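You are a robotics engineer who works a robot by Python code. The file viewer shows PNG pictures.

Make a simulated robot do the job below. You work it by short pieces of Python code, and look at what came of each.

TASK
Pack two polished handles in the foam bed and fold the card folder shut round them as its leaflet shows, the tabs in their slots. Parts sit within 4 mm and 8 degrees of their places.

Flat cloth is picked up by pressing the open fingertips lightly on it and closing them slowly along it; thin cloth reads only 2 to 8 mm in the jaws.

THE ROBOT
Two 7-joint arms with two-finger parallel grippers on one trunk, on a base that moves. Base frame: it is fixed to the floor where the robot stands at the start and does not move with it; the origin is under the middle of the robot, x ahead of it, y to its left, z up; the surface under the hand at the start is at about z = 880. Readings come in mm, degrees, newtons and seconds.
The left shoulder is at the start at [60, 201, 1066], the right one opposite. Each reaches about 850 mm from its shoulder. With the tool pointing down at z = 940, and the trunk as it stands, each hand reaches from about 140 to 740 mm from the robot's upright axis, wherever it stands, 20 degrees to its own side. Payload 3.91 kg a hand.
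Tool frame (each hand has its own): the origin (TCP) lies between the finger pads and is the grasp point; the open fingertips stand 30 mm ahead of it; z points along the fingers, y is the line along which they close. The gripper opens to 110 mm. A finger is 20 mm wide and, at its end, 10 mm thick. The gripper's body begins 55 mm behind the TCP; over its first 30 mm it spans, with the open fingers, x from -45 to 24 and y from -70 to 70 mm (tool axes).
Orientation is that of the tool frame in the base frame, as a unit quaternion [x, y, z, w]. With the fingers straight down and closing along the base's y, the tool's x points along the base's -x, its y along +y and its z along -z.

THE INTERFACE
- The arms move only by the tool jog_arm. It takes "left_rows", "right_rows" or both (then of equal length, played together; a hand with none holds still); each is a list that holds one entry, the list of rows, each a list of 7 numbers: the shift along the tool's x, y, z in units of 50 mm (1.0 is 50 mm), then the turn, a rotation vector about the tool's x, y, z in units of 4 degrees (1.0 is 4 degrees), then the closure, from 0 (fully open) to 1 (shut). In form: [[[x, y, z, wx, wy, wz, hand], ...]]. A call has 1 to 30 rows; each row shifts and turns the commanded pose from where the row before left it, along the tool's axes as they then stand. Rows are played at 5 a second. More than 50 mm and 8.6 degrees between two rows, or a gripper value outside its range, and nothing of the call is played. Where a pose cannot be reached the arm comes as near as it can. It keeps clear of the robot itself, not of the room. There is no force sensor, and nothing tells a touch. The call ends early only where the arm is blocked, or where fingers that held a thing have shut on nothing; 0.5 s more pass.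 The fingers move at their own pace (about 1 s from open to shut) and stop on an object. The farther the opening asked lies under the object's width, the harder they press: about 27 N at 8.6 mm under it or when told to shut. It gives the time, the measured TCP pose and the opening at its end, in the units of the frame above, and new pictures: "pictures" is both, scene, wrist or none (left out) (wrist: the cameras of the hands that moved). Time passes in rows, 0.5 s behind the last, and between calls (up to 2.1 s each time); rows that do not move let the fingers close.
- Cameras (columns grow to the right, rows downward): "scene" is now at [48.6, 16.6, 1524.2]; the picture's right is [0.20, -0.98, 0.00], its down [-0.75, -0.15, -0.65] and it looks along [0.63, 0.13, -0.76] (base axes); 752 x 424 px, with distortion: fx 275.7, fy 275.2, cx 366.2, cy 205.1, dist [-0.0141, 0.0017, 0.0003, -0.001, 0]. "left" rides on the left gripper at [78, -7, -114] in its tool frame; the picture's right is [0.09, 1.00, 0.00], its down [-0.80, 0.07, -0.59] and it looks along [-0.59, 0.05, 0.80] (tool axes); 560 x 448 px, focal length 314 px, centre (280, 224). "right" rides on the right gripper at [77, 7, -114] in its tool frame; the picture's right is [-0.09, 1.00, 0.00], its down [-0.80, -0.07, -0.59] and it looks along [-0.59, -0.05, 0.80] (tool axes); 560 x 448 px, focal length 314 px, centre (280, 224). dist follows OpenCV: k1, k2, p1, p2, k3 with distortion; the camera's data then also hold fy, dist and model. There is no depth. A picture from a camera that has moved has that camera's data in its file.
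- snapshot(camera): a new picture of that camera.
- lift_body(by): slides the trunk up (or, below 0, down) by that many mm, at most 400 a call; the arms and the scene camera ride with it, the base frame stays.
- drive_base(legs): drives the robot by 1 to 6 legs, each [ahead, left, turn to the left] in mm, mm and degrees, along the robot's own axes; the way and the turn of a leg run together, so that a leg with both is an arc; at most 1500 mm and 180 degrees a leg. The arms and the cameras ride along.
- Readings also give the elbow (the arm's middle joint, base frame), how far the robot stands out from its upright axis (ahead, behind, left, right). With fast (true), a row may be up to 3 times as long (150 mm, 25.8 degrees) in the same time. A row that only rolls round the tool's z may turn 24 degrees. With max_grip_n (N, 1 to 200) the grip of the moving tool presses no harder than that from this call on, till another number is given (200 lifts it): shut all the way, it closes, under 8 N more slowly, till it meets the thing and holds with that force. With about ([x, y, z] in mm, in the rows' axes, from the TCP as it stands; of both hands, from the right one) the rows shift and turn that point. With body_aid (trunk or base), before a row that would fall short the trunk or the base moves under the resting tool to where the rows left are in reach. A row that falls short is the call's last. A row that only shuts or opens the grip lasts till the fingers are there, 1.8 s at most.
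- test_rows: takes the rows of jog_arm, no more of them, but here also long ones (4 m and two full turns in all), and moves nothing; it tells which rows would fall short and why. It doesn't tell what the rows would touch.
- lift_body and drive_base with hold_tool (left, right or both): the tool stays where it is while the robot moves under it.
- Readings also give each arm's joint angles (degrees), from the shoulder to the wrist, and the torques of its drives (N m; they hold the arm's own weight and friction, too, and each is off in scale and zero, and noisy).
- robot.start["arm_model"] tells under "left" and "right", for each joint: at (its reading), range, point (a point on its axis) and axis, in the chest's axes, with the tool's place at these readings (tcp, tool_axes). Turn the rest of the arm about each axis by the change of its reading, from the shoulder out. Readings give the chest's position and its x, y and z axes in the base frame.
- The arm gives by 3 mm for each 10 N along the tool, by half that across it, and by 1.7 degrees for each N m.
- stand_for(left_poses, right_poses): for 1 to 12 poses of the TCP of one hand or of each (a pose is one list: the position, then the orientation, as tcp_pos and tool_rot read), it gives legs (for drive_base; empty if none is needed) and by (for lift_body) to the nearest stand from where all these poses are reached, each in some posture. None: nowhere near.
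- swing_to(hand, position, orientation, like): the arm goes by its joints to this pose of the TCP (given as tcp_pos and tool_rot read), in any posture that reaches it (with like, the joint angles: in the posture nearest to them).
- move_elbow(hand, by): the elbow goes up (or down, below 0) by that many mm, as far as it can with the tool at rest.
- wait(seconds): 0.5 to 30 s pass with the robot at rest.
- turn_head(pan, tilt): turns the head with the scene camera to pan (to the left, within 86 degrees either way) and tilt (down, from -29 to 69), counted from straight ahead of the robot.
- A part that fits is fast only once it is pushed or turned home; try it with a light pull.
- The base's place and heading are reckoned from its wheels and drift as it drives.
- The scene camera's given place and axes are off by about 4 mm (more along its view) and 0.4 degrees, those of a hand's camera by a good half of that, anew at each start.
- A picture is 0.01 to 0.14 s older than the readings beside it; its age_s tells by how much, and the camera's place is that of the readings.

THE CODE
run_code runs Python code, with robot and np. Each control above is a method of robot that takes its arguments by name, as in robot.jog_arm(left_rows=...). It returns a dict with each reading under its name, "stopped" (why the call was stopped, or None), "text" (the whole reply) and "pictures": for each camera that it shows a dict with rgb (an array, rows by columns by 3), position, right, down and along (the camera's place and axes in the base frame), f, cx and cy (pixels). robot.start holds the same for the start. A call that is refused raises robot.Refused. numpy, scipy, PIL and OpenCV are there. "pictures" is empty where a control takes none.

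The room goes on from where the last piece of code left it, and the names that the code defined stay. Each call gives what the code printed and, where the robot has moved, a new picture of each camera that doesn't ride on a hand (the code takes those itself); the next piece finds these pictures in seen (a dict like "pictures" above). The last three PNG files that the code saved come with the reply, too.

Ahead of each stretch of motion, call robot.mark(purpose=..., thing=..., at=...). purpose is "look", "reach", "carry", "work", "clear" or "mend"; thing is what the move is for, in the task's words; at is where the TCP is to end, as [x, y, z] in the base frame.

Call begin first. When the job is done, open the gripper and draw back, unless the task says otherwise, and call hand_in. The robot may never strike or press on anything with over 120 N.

Request:
begin()

```text
The code runs in /workdir/runs/start0.
time: 0.0
left_tcp_pos: [375.9, 349.5, 1116.0]
left_tool_rot: [0.001, 1.0, 0.0, -0.001]
left_width: 110.3
left_joint angles: [8.7, 1.8, -0.7, 97.1, -20.2, 78.4, -5.8]
left_joint torques: [-1.94, -7.55, 2.07, -6.1, -0.08, 0.07, 0.01]
left_elbow: [70.3, 319.7, 1382.9]
right_tcp_pos: [376.2, 20.0, 1158.3]
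right_tool_rot: [-0.001, 1.0, -0.001, 0.0]
right_width: 110.0
right_joint angles: [-41.4, 25.7, 4.4, 83.1, -15.8, 86.0, 48.8]
right_joint torques: [-3.06, -13.88, 2.26, -8.07, 0.15, -0.08, -0.08]
right_elbow: [169.0, -212.7, 1385.4]
trunk travel left (down, up): [-510.0, 80.0]
robot x, y, heading: [-4.6, -0.8, -0.0]
stands out: [429.0, 287.0, 421.0, 298.0]
chest position: [0.7, -0.4, 1066.0]
chest axes: [[1.0, 0.0, -0.0013], [0.0, 1.0, -0.0008], [0.0013, 0.0008, 1.0]]
head pan, tilt: [11.4, 49.7]
at 0 s; pictures: scene
```

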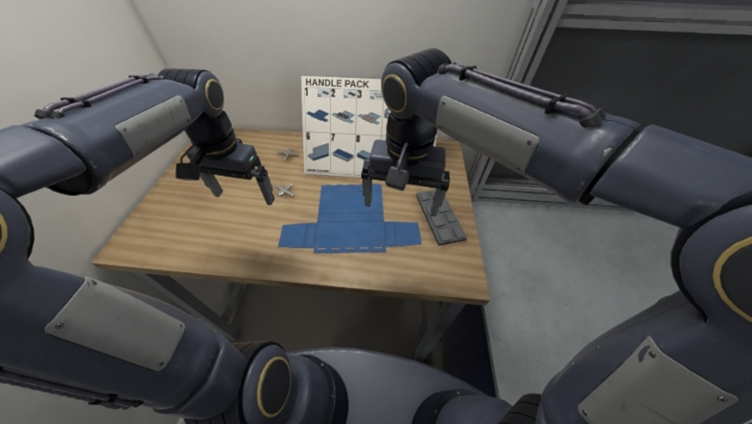

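```python
from PIL import Image
import cv2, json
print(robot.start.keys())
print(robot.start['text'])
P={}
for c in ['scene','left','right']:
    r=robot.snapshot(camera=c)
    p=r['pictures'][c]; P[c]=p
    print(c,{k:v for k,v in p.items() if k!='rgb'})
im=Image.fromarray(P['scene']['rgb']).crop((240,60,500,280)).resize((1300,1100),Image.LANCZOS); im.save('s.png')
for c in ['left','right']:
    Image.fromarray(P[c]['rgb']).resize((1120,896),Image.LANCZOS).save(c+'.png')
print(json.dumps(robot.start['arm_model'],default=lambda o:np.array(o).tolist()))
```

```text
dict_keys(['stopped', 'text', 'time', 'left_tcp_pos', 'left_tool_rot', 'left_width', 'left_joint angles', 'left_joint torques', 'left_elbow', 'right_tcp_pos', 'right_tool_rot', 'right_width', 'right_joint angles', 'right_joint torques', 'right_elbow', 'trunk travel left (down, up)', 'robot x, y, heading', 'stands out', 'chest position', 'chest axes', 'head pan, tilt', 'pictures', 'arm_model'])
time: 0.0
left_tcp_pos: [375.9, 349.5, 1116.0]
left_tool_rot: [0.001, 1.0, 0.0, -0.001]
left_width: 110.3
left_joint angles: [8.7, 1.8, -0.7, 97.1, -20.2, 78.4, -5.8]
left_joint torques: [-1.94, -7.55, 2.07, -6.1, -0.08, 0.07, 0.01]
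left_elbow: [70.3, 319.7, 1382.9]
right_tcp_pos: [376.2, 20.0, 1158.3]
right_tool_rot: [-0.001, 1.0, -0.001, 0.0]
right_width: 110.0
right_joint angles: [-41.4, 25.7, 4.4, 83.1, -15.8, 86.0, 48.8]
right_joint torques: [-3.06, -13.88, 2.26, -8.07, 0.15, -0.08, -0.08]
right_elbow: [169.0, -212.7, 1385.4]
trunk travel left (down, up): [-510.0, 80.0]
robot x, y, heading: [-4.6, -0.8, -0.0]
stands out: [429.0, 287.0, 421.0, 298.0]
chest position: [0.7, -0.4, 1066.0]
chest axes: [[1.0, 0.0, -0.0013], [0.0, 1.0, -0.0008], [0.0013, 0.0008, 1.0]]
head pan, tilt: [11.4, 49.7]
scene {'position': array([  48.6,   16.6, 1524.2]), 'right': array([ 1.975e-01, -9.803e-01,  5.000e-04]), 'down': array([-0.7488, -0.1512, -0.6453]), 'along': array([ 0.6327,  0.1271, -0.7639]), 'f': 275.7, 'cx': 366.2, 'cy': 205.1, 'fy': 275.2, 'dist': array([-0.0141,  0.0017,  0.0003, -0.001 ,  0.    ]), 'model': 'radial', 'age_s': 0.052}
left {'position': array([ 296.9,  344.9, 1227.9]), 'right': array([-8.840e-02,  9.961e-01, -8.000e-04]), 'down': array([0.802 , 0.0716, 0.593 ]), 'along': array([ 0.5906,  0.0518, -0.8053]), 'f': 314.5, 'cx': 280.0, 'cy': 224.0, 'age_s': 0.044}
right {'position': array([ 298.9,   28.2, 1271.8]), 'right': array([8.780e-02, 9.961e-01, 7.000e-04]), 'down': array([ 0.8021, -0.0711,  0.593 ]), 'along': array([ 0.5908, -0.0515, -0.8052]), 'f': 314.5, 'cx': 280.0, 'cy': 224.0, 'age_s': 0.039}
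{"left": {"at": [8.7, 1.79, -0.72, 97.07, -20.17, 78.44, -5.81], "range": [[-129.0, 129.0], [-84.0, 118.0], [-147.0, 147.0], [2.0, 152.0], [-164.0, 164.0], [-115.0, 115.0], [-172.0, 172.0]], "point": [[58.8, 145.5, -150.8], [58.6, 200.6, 0.5], [61.6, 235.7, 95.5], [68.6, 317.7, 317.4], [165.9, 327.6, 297.5], [372.8, 348.6, 255.4], [372.9, 348.7, 185.4]], "axis": [[-0.0013, 0.3422, 0.9397], [-0.1508, 0.9288, -0.3384], [-0.0296, -0.3464, -0.9376], [-0.1631, 0.9271, -0.3374], [-0.975, -0.0993, 0.1987], [-0.1012, 0.9949, 0.0006], [-0.0016, -0.0008, 1.0]], "slides": [false, false, false, false, false, false, false], "tcp": [373.1, 348.8, 50.4], "tool_axes": [[-1.0, 0.0001, -0.0016], [0.0001, 1.0, 0.0008], [0.0016, 0.0008, -1.0]]}, "right": {"at": [-41.43, 25.69, 4.4, 83.15, -15.84, 86.02, 48.75], "range": [[-129.0, 129.0], [-84.0, 118.0], [-147.0, 147.0], [2.0, 152.0], [-164.0, 164.0], [-115.0, 115.0], [-172.0, 172.0]], "point": [[58.8, -146.9, -151.0], [58.6, -202.3, 0.1], [91.4, -206.3, 96.0], [168.0, -215.9, 319.7], [233.6, -140.9, 313.0], [373.1, 18.4, 298.8], [373.2, 18.5, 228.8]], "axis": [[0.0013, 0.3436, -0.9391], [-0.6621, 0.7041, 0.2568], [0.3238, -0.0403, 0.9453], [-0.7121, 0.6475, 0.2715], [0.6572, 0.7507, -0.0669], [-0.7525, 0.6586, -0.0009], [0.0023, 0.0013, -1.0]], "slides": [false, false, false, false, false, false, false], "tcp": [373.5, 18.6, 93.8], "tool_axes": [[-1.0, -0.0009, -0.0023], [-0.0009, 1.0, 0.0013], [0.0023, 0.0013, -1.0]]}}
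at 0 s; pictures: s.png, left.png, right.png
```

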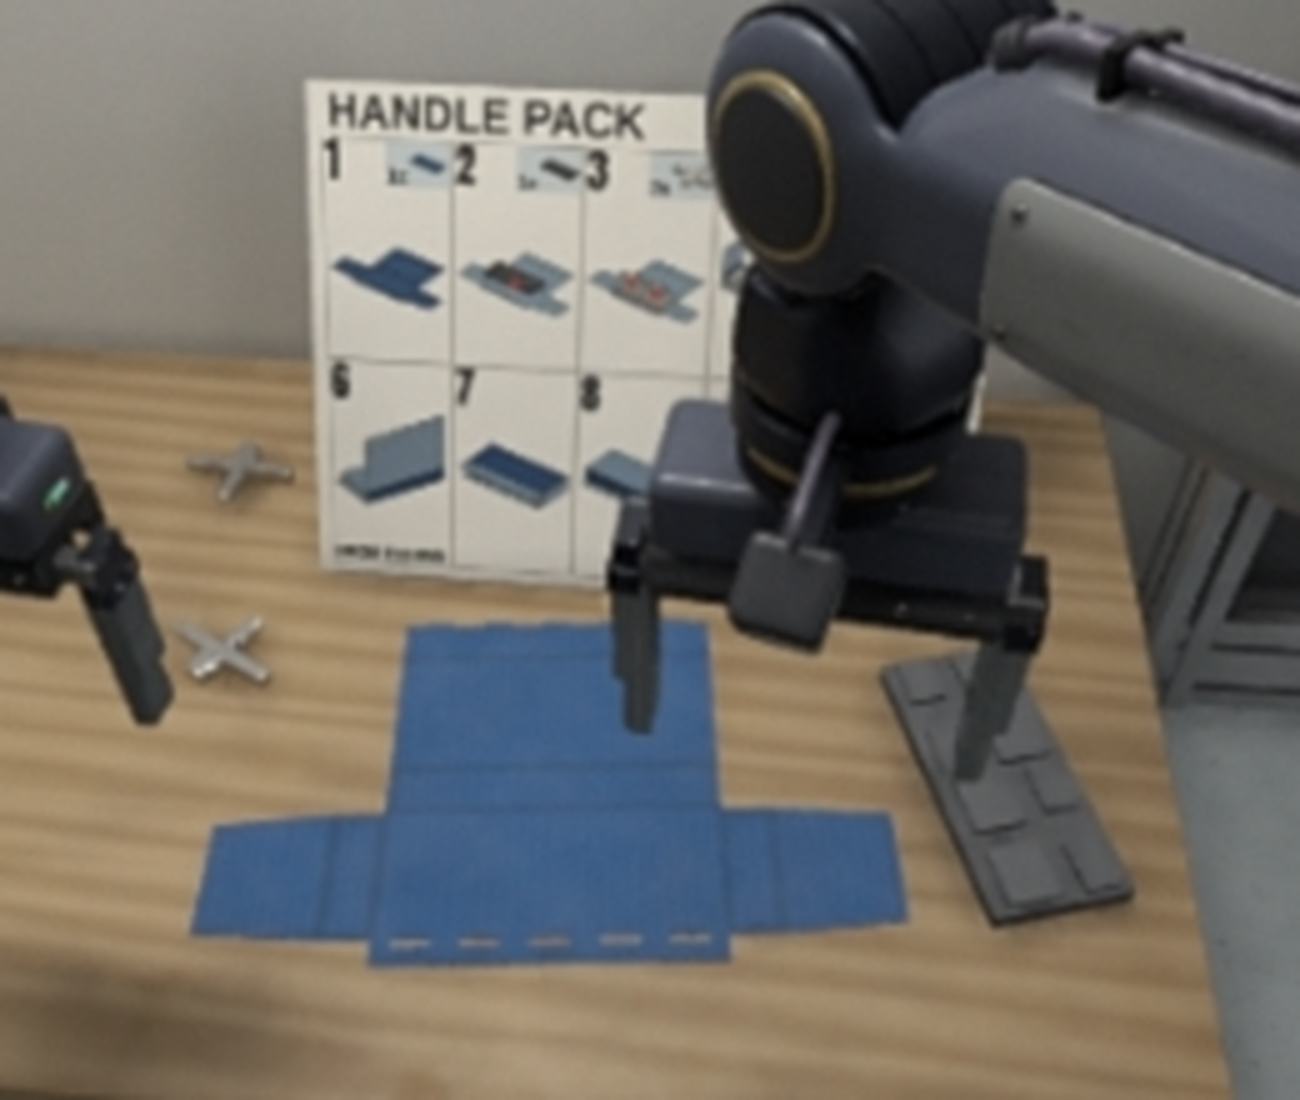

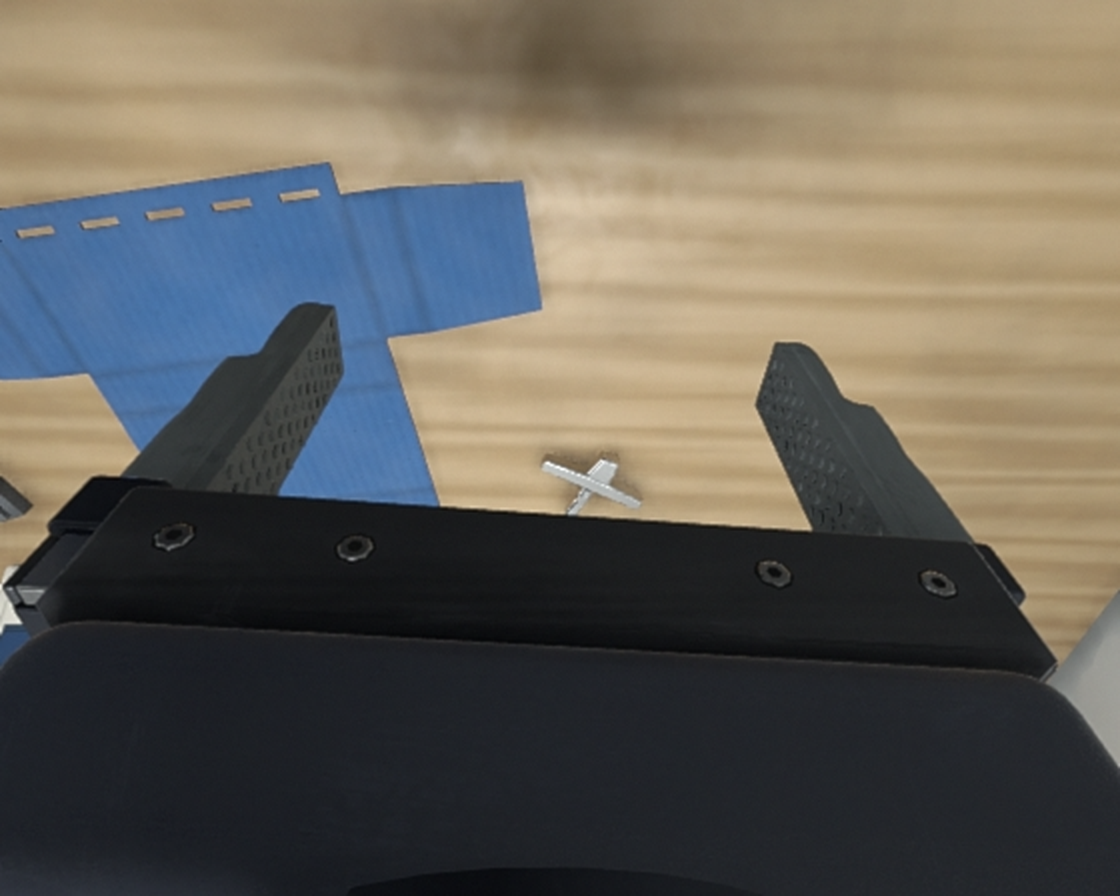

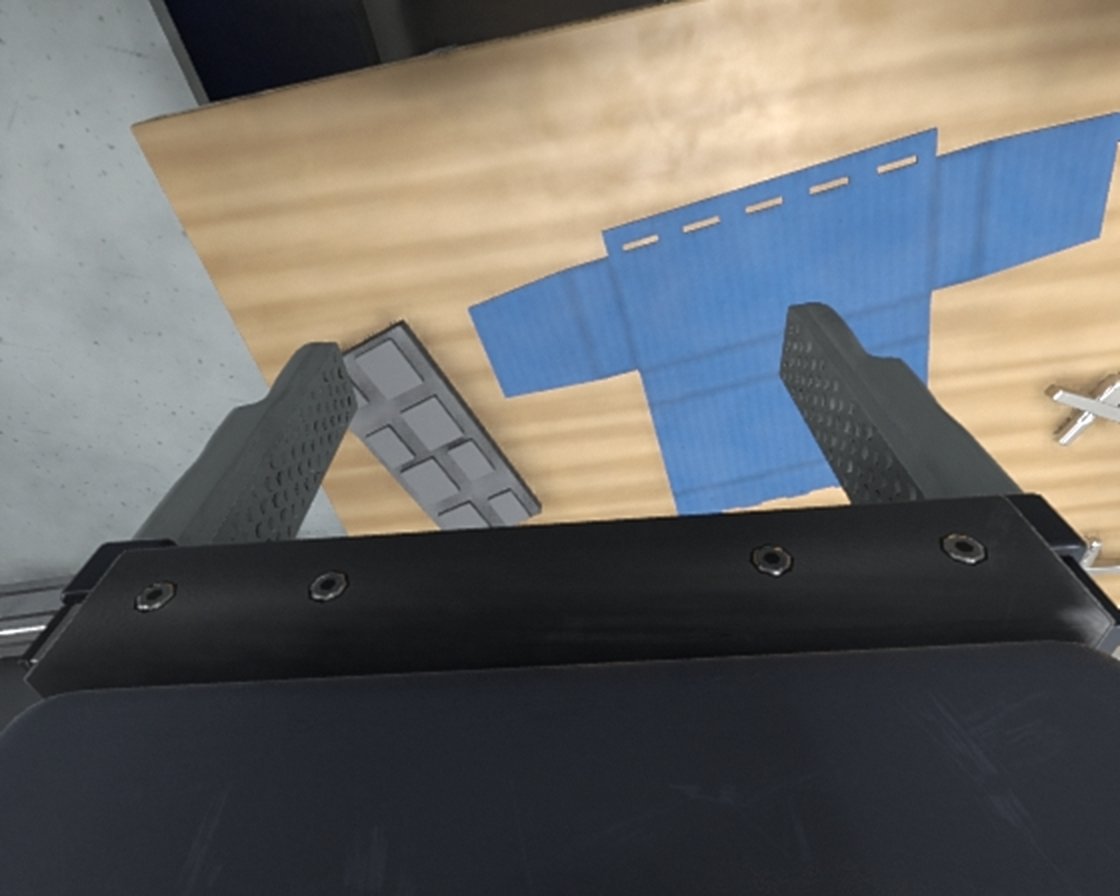

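```python
from scipy.spatial.transform import Rotation as Rot
from PIL import ImageDraw
def proj(p,X):
    X=np.asarray(X,float); d=X-p['position']
    R=np.array([p['right'],p['down'],p['along']])
    c=d@R.T
    x=c[...,0]/c[...,2]; y=c[...,1]/c[...,2]
    if 'dist' in p:
        k1,k2,p1,p2,k3=p['dist']; r2=x*x+y*y; s=1+k1*r2+k2*r2**2+k3*r2**3
        x,y=x*s+2*p1*x*y+p2*(r2+2*x*x), y*s+p1*(r2+2*y*y)+2*p2*x*y
    u=p['f']*x+p['cx']; v=p.get('fy',p['f'])*y+p['cy']
    bad=c[...,2]<=1
    u=np.where(bad,-1e4,u); v=np.where(bad,-1e4,v)
    return np.stack([u,v],-1)
def ray(p,uv):
    x=(uv[0]-p['cx'])/p['f']; y=(uv[1]-p['cy'])/p.get('fy',p['f'])
    if 'dist' in p:
        K=np.array([[p['f'],0,p['cx']],[0,p['fy'],p['cy']],[0,0,1]])
        x,y=cv2.undistortPoints(np.array([[uv]],float),K,np.array(p['dist']))[0,0]
    d=x*p['right']+y*p['down']+p['along']; return d/np.linalg.norm(d)
def onz(p,uv,z):
    d=ray(p,uv); return p['position']+d*(z-p['position'][2])/d[2]
def tri(obs):
    A=np.zeros((3,3));b=np.zeros(3)
    for p,uv in obs:
        d=ray(p,uv);M=np.eye(3)-np.outer(d,d);A+=M;b+=M@p['position']
    X=np.linalg.solve(A,b)
    return X,[float(np.linalg.norm(proj(p,X)-uv)) for p,uv in obs]
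def ortho(p,z,x0,x1,y0,y1,s=2,grid=50,name=None):
    # up = +x, left = +y
    xs=x1-(np.arange(int((x1-x0)*s))+.5)/s; ys=y1-(np.arange(int((y1-y0)*s))+.5)/s
    Y,X=np.meshgrid(ys,xs)
    uv=proj(p,np.stack([X,Y,np.full_like(X,z)],-1)).astype(np.float32)
    im=Image.fromarray(cv2.remap(p['rgb'],uv[...,0],uv[...,1],cv2.INTER_CUBIC))
    if grid:
        d=ImageDraw.Draw(im,'RGBA')
        for x in range(int(np.ceil(x0/grid)*grid),int(x1)+1,grid):
            d.line([(0,(x1-x)*s),(im.width,(x1-x)*s)],fill=(255,0,0,70)); d.text((2,(x1-x)*s),str(x),fill=(255,0,0,255))
        for y in range(int(np.ceil(y0/grid)*grid),int(y1)+1,grid):
            d.line([((y1-y)*s,0),((y1-y)*s,im.height)],fill=(255,0,0,70)); d.text(((y1-y)*s+2,2),str(y),fill=(255,0,0,255))
    if name: im.save(name)
    return im
def crop(p,box,k,name):
    im=Image.fromarray(p['rgb']).crop(box); im=im.resize((im.width*k,im.height*k),Image.BICUBIC); im.save(name); return im
for c in P: ortho(P[c],880,280,880,-250,500,s=1.6,name='o_'+c+'.png')
P0=dict(P)
# corner triangulation
print(tri([(P['left'],(330/2-.25,162/2-.25)),(P['right'],(937/2-.25,128/2-.25)),(P['scene'],(240+369/5-.4,60+966/5-.4))]))
print(tri([(P['left'],(541/2-.25,309/2-.25)),(P['right'],(1100/2-.25,238/2-.25)),(P['scene'],(240+215/5-.4,60+827/5-.4))]))
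print(tri([(P['left'],(90/2-.25,374/2-.25)),(P['right'],(639/2-.25,371/2-.25)),(P['scene'],(240+721/5-.4,60+808/5-.4))]))
```

```text
(array([383.03580616, 230.94064372, 883.40766624]), [4.304989541524516, 2.3837867070887593, 2.4800894165586547])
(array([452.23332448, 344.60038564, 886.26770514]), [3.5083371885079955, 1.4218540637746364, 1.8277519189940823])
(array([524.93218621,  63.21726878, 880.1661894 ]), [3.1993428792902074, 1.500943823248068, 2.0357761772272704])
at 0 s; pictures: o_scene.png, o_left.png, o_right.png
```

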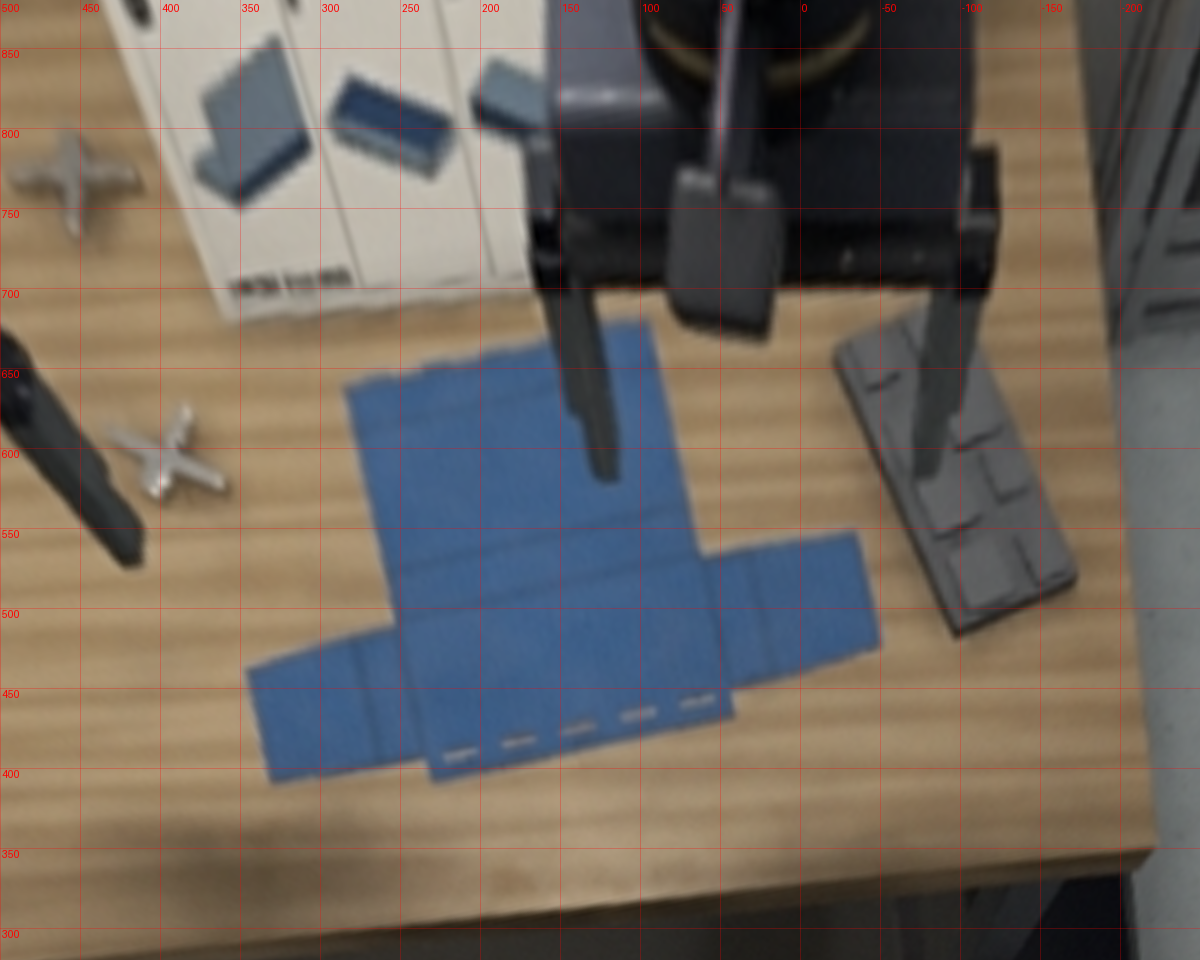

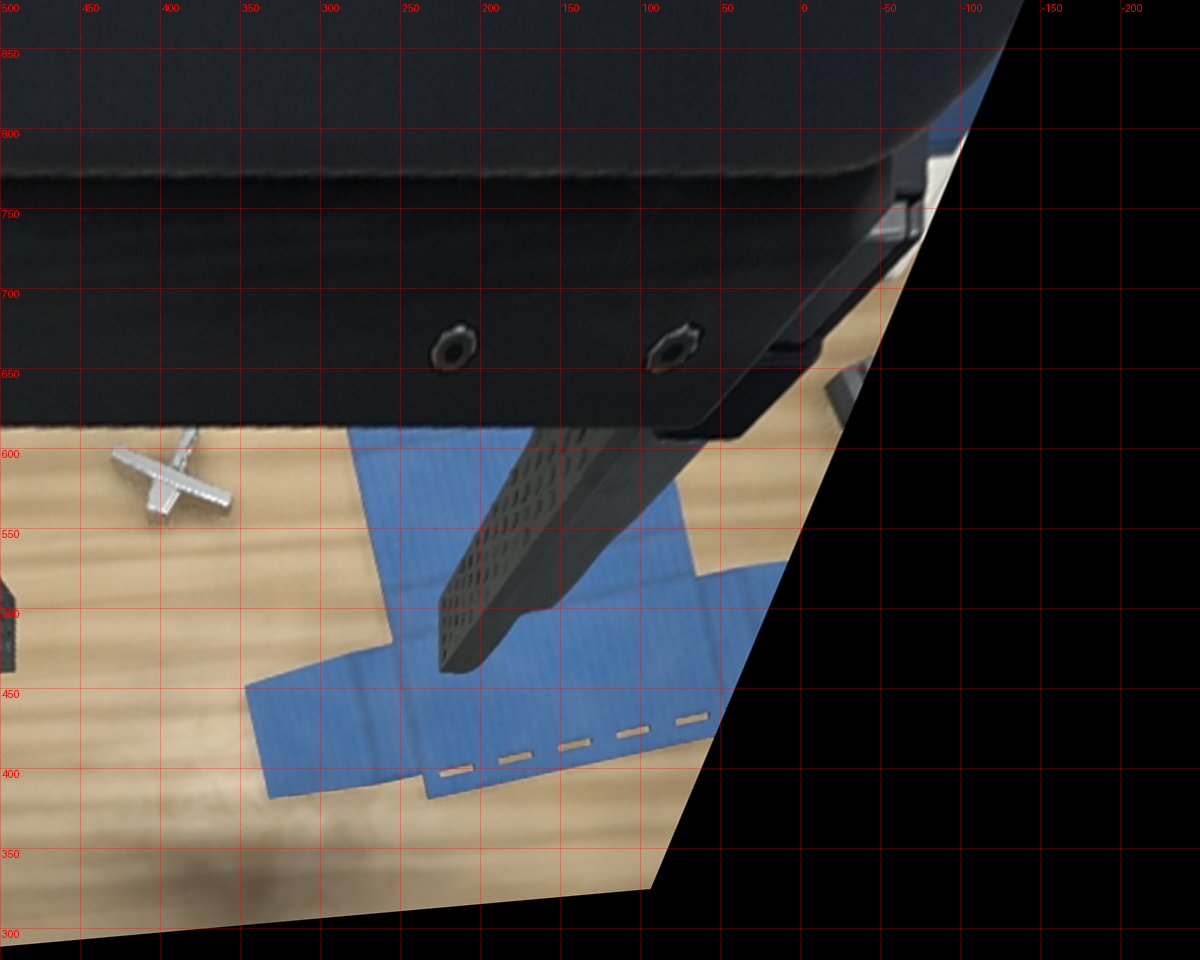

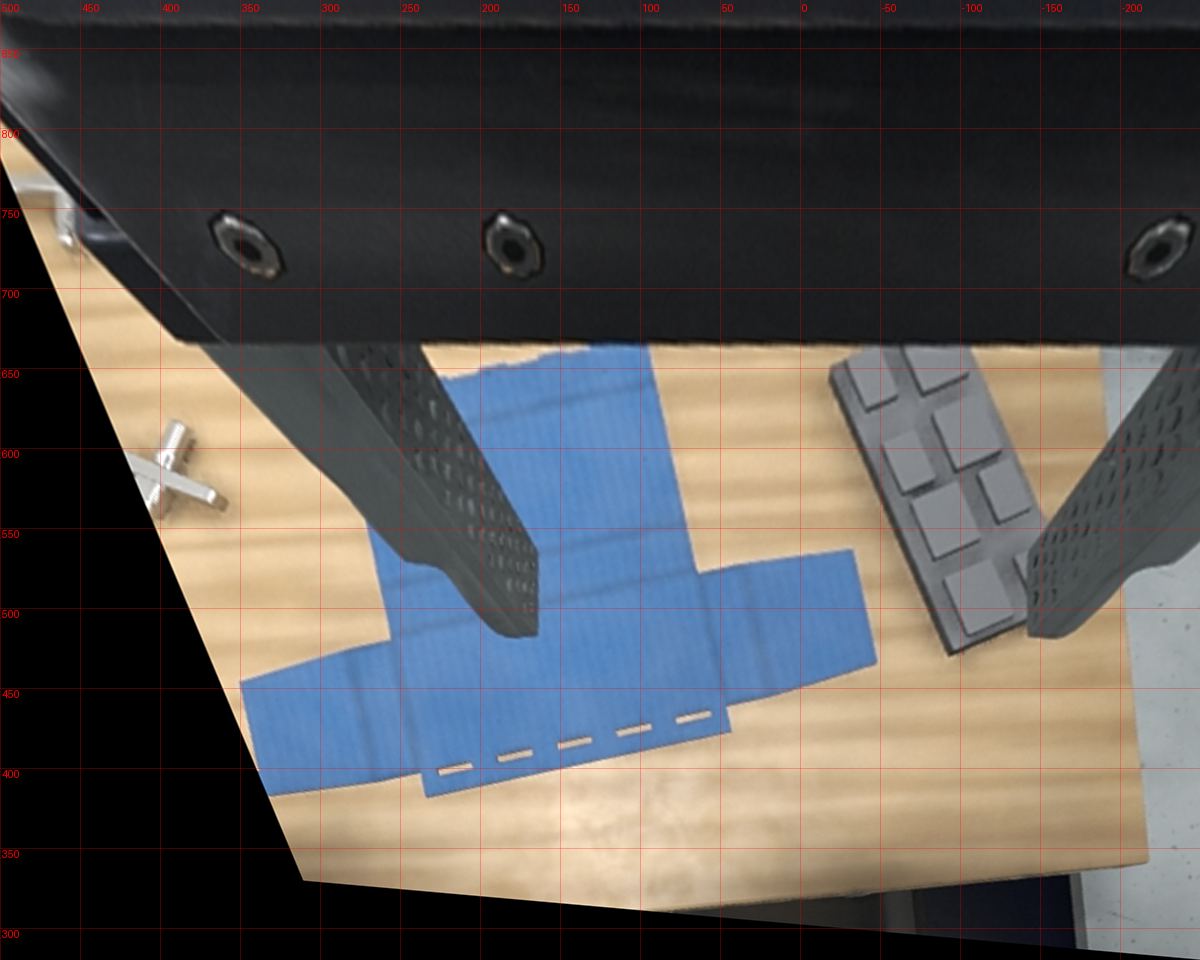

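```python
R0=Rot.from_quat([0,1,0,0])
def Rz(a): return Rot.from_euler('z',a,degrees=True)
def down(yaw): return Rz(yaw)*R0
CMD={h:[np.array(robot.start[h+'_tcp_pos'],float),Rot.from_quat(robot.start[h+'_tool_rot']),0.0] for h in ['left','right']}
def clo(w): return float(np.clip(1-w/110.,0,1))
def seg(a,b,n=None,v=35,w=7,ease=True):
    # a,b=(p,R,c); returns list of poses
    d=np.linalg.norm(b[0]-a[0]); rv=(a[1].inv()*b[1]).as_rotvec(); ang=np.degrees(np.linalg.norm(rv))
    if n is None: n=max(1,int(np.ceil(max(d/v,ang/w)*(1.25 if ease else 1))))
    out=[]
    for i in range(1,n+1):
        t=i/n
        if ease: t=0.5*t+0.5*(3*t*t-2*t**3)
        out.append([a[0]+(b[0]-a[0])*t,a[1]*Rot.from_rotvec(rv*t),a[2]+(b[2]-a[2])*i/n])
    return out
def pose(p,R,c): return [np.array(p,float),R,float(c)]
def rows_of(start,poses):
    rows=[];p,R,_=start
    for q,S,c in poses:
        rows.append([*map(float,R.inv().apply(q-p)/50),*map(float,np.degrees((R.inv()*S).as_rotvec())/4),float(c)]);p,R=q,S
    return rows
LOG=[]
def report(r):
    for h in ['left','right']:
        e=np.array(r[h+'_tcp_pos'])-CMD[h][0]; er=np.degrees((Rot.from_quat(r[h+'_tool_rot'])*CMD[h][1].inv()).as_rotvec())
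        print(h,'pos',r[h+'_tcp_pos'],'err',e.round(1),'rerr',er.round(1),'w',r[h+'_width'],'q',r[h+'_joint angles'])
    print('t',r['time'],'stopped',r['stopped'],'chest',r['chest position'])
def play(L=None,Rr=None,pictures='both',quiet=False,**kw):
    global last
    n=max(len(L or []),len(Rr or []))
    T={}
    if L: T['left']=list(L)+[L[-1]]*(n-len(L))
    if Rr: T['right']=list(Rr)+[Rr[-1]]*(n-len(Rr))
    for i in range(0,n,30):
        a={h+'_rows':[rows_of(CMD[h],T[h][i:i+30])] for h in T}
        if i+30>=n and pictures: a['pictures']=pictures
        r=robot.jog_arm(**a,**kw)
        for h in T: CMD[h]=list(T[h][i:i+30][-1])
        last=r; LOG.append(r)
        if r['stopped']: print('STOPPED',r['text']); break
    if not quiet: report(r)
    P.update(r['pictures'])
    return r
def test(L=None,Rr=None):
    a={}
    if L: a['left_rows']=[rows_of(CMD['left'],L)]
    if Rr: a['right_rows']=[rows_of(CMD['right'],Rr)]
    print(robot.test_rows(**a)['text'])
def snap(c,n=1):
    ps=[robot.snapshot(camera=c)['pictures'][c] for i in range(n)]
    p=dict(ps[-1]); p['rgb']=np.mean([q['rgb'] for q in ps],0).round().astype(np.uint8); P[c]=p; return p
def show(c,k=2,rot=False):
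    im=Image.fromarray(P[c]['rgb']); im=im.resize((im.width*k,im.height*k),Image.BICUBIC)
    if rot: im=im.rotate(180)
    im.save(c+'.png')
gR=pose([505,-110,1010],down(22.8),0); gL=pose([560,402,1010],down(-21.4),0)
Rr=seg(CMD['right'],gR,n=9); L=seg(CMD['left'],gL,n=9)
test(L,Rr)
robot.mark(purpose='reach',thing='foam bed',at=gR[0].tolist())
r=play(L,Rr)
for c in ['scene','left','right']: snap(c,4)
P1=dict(P)
crop(P['scene'],(290,65,450,195),8,'s.png'); show('left'); show('right')
```

```text
every row is in reach
left pos [560.7, 402.3, 1012.2] err [0.7 0.3 2.2] rerr [-0.2  0.2  0.1] w 110.3 q [15.4, 38.2, -0.1, 61.9, -19.8, 75.2, -32.5]
right pos [505.9, -109.8, 1009.6] err [ 0.9  0.2 -0.4] rerr [-0.   0.1 -0.2] w 110.0 q [-16.0, 36.1, 1.7, 85.7, -22.0, 65.9, 5.1]
t 3.0 stopped None chest [2.7, 0.5, 1066.7]
at 3 s; pictures: scene, s.png, left.png, right.png
```

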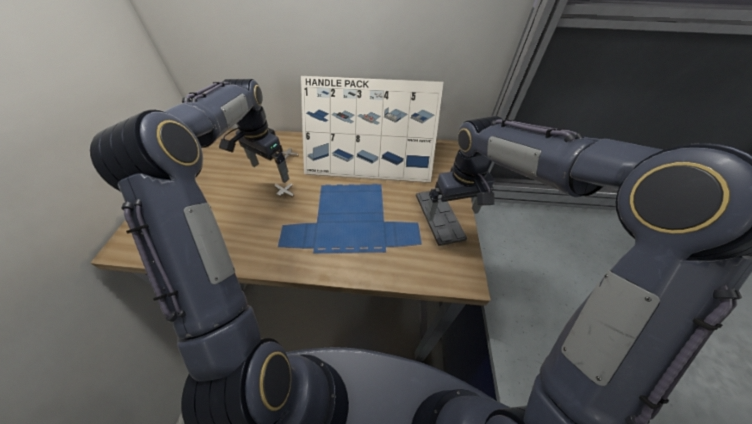

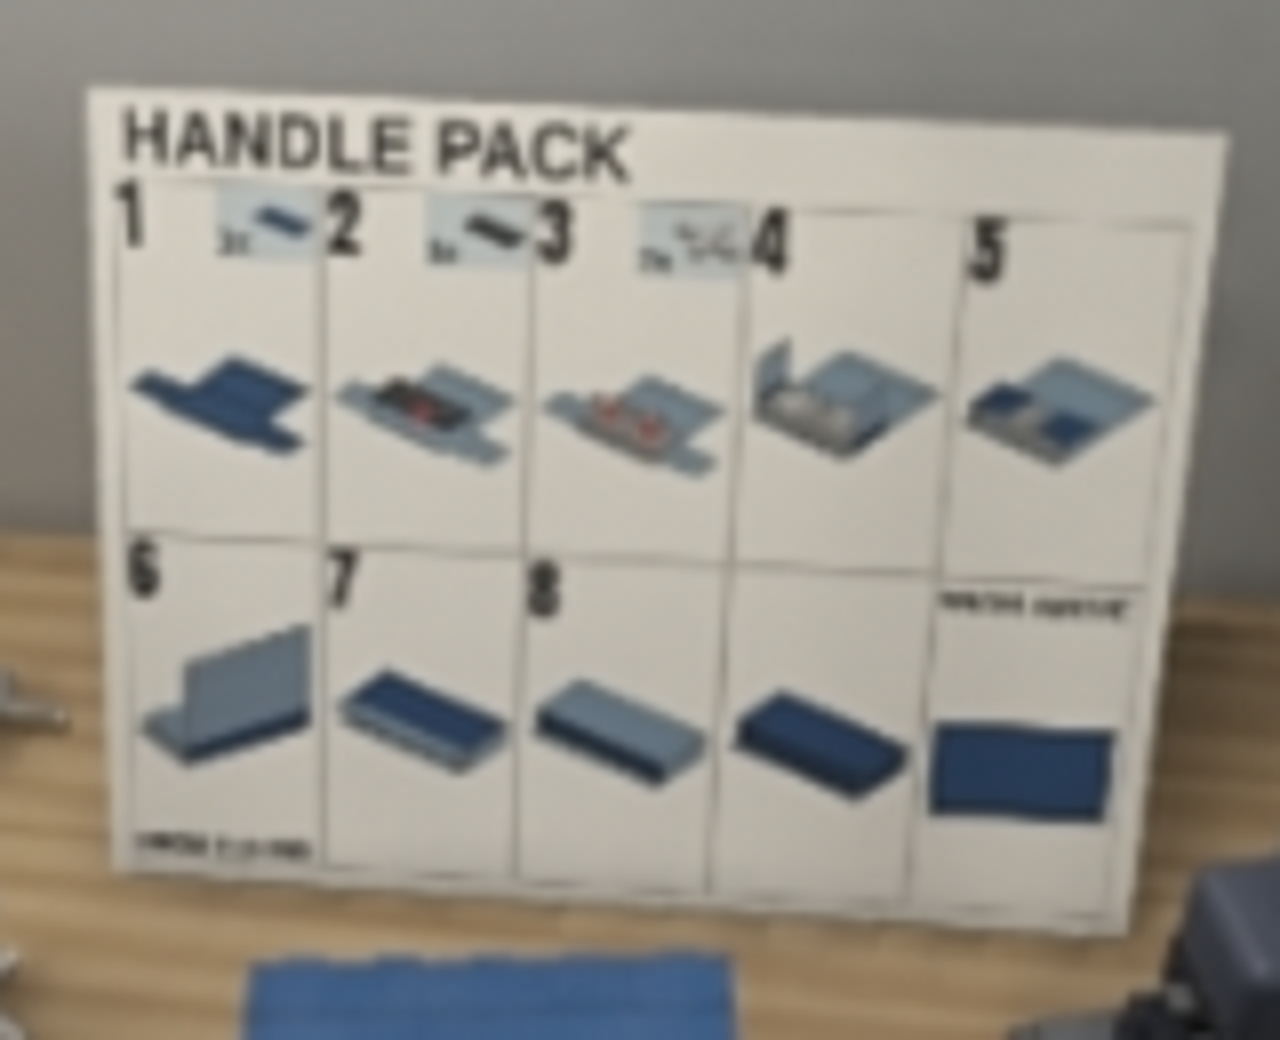

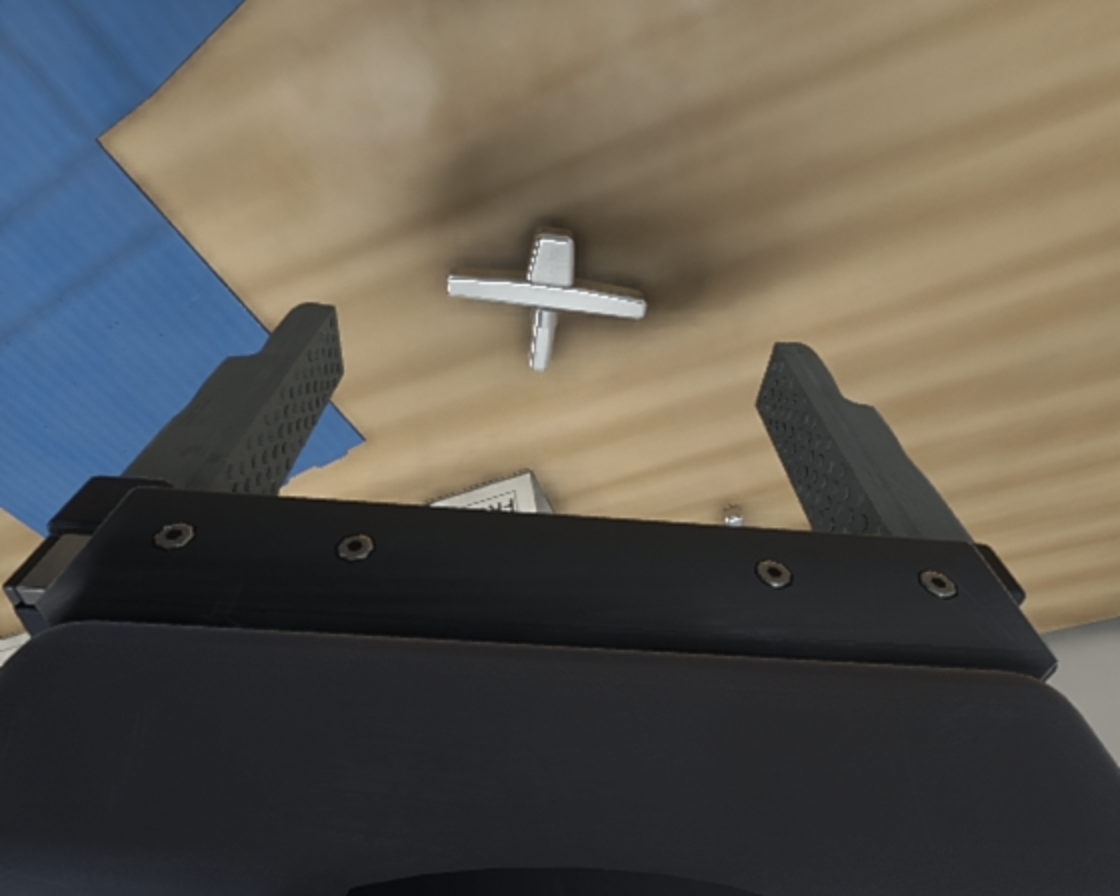

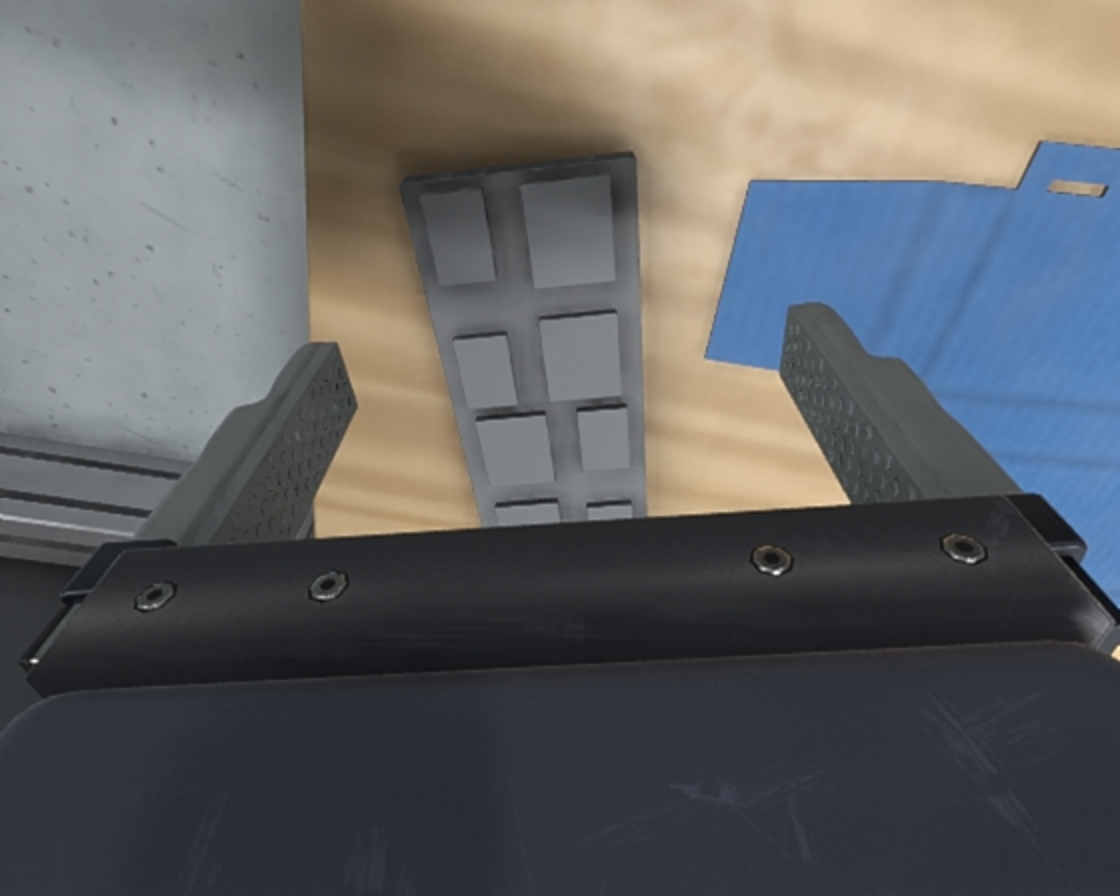

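```python
def orthoF(p,o,yaw,z,u0,u1,v0,v1,s=4,grid=10,name=None):
    # local frame: u along yaw dir (up in picture), v to its left
    us=u1-(np.arange(int((u1-u0)*s))+.5)/s; vs=v1-(np.arange(int((v1-v0)*s))+.5)/s
    V,U=np.meshgrid(vs,us); c,sn=np.cos(np.radians(yaw)),np.sin(np.radians(yaw))
    X=np.stack([o[0]+c*U-sn*V,o[1]+sn*U+c*V,np.full_like(U,z)],-1)
    uv=proj(p,X).astype(np.float32)
    im=Image.fromarray(cv2.remap(p['rgb'],uv[...,0],uv[...,1],cv2.INTER_CUBIC))
    if grid:
        d=ImageDraw.Draw(im,'RGBA')
        for x in range(int(np.ceil(u0/grid)*grid),int(u1)+1,grid):
            d.line([(0,(u1-x)*s),(im.width,(u1-x)*s)],fill=(255,0,0,110 if x==0 else 40)); d.text((2,(u1-x)*s),str(x),fill=(255,255,0,255))
        for y in range(int(np.ceil(v0/grid)*grid),int(v1)+1,grid):
            d.line([((v1-y)*s,0),((v1-y)*s,im.height)],fill=(255,0,0,110 if y==0 else 40)); d.text(((v1-y)*s+2,2),str(y),fill=(255,255,0,255))
    if name: im.save(name)
    return im
def hcat(ims,name):
    W=sum(i.width for i in ims);H=max(i.height for i in ims);o=Image.new('RGB',(W,H));x=0
    for i in ims:o.paste(i,(x,0));x+=i.width
    o.save(name)
def vcat(ims,name):
    W=max(i.width for i in ims);H=sum(i.height for i in ims);o=Image.new('RGB',(W,H));x=0
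    for i in ims:o.paste(i,(0,x));x+=i.height
    o.save(name)
hcat([orthoF(q['right'],(545,-93),22.8,890,-110,110,-60,60,s=5) for q in (P0,P1)],'a.png')
hcat([orthoF(q,(580,393),-21.4,890,-50,50,-50,50,s=5) for q in (P0['left'],P1['left'],P0['right'])],'b.png')
hcat([crop(P1['left'],(210,100,335,200),6,'t.png'),crop(P0['right'],(500,170,560,240),8,'t.png')],'c.png')
import os; os.remove('t.png')
```

```text
at 3 s; pictures: a.png, b.png, c.png
```

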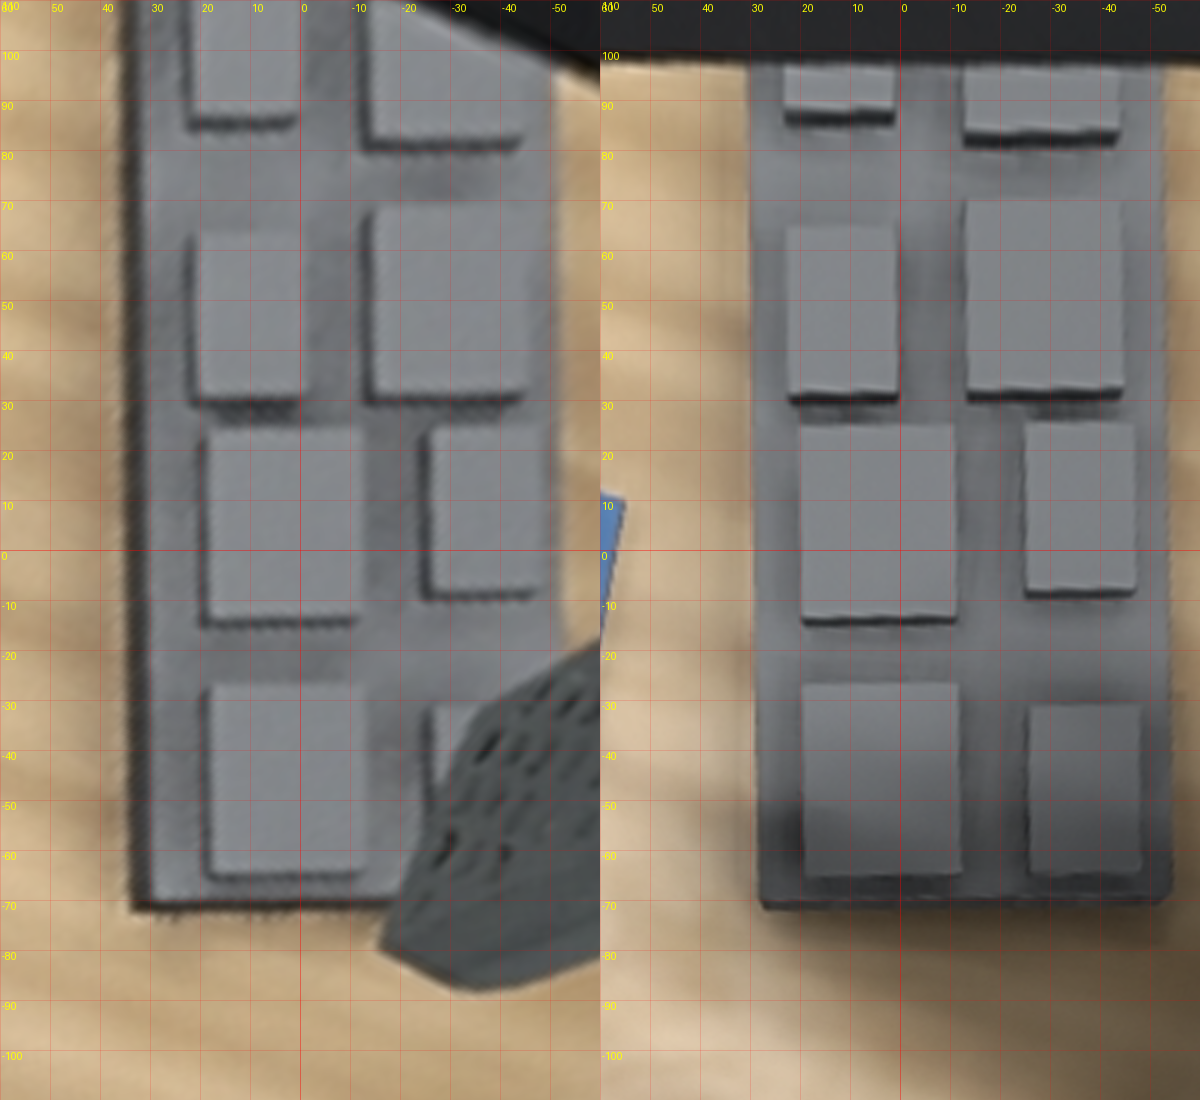

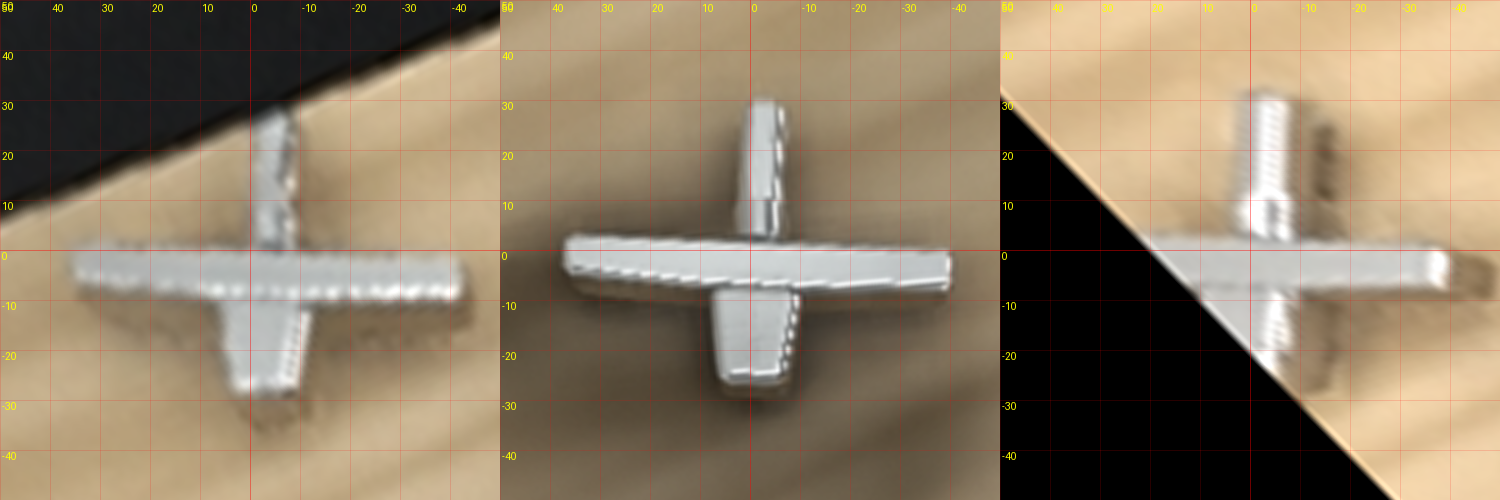

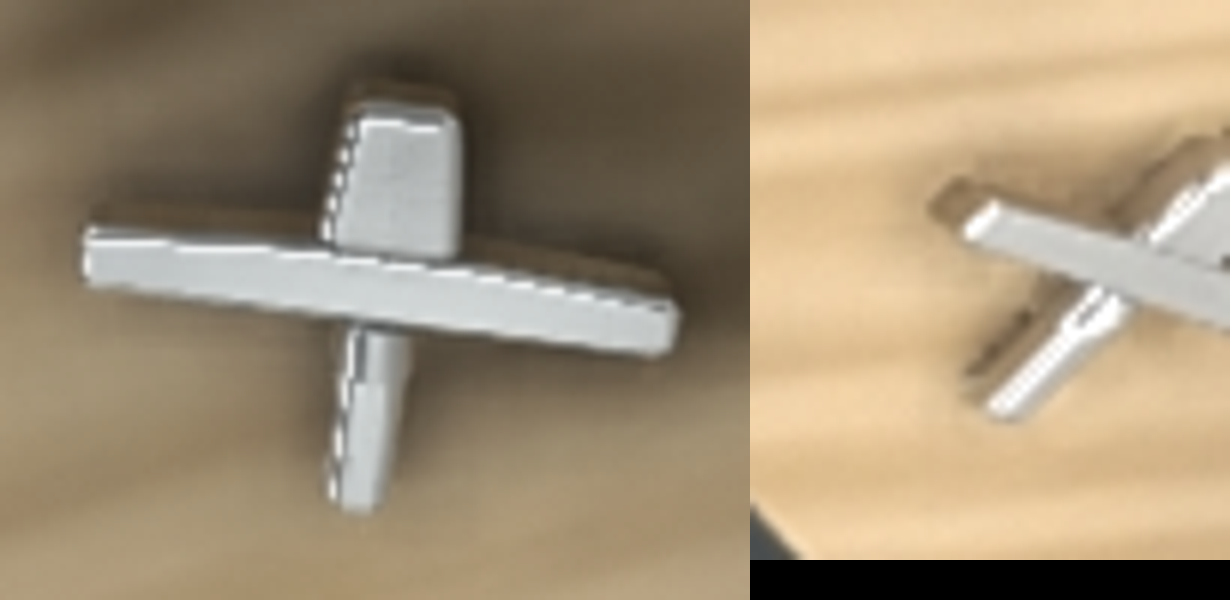

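```python
def enh(im,lo=1,hi=99):
    a=np.array(im).astype(float); return Image.fromarray(np.clip((a-np.array([40,80,130]))*np.array([3.5,3.5,3]),0,255).astype(np.uint8))
FO=np.array([459.,151.]);FY=11.8
orthoF(P0['right'],FO,FY,881,-70,210,-210,210,s=3.5,name='a.png')
orthoF(P1['right'],FO,FY,881,-70,210,-210,210,s=3.5,name='b.png')
orthoF(P1['left'],FO,FY,881,-70,210,-210,210,s=3.5,name='c.png')
```

```text
at 3 s; pictures: a.png, b.png, c.png
```

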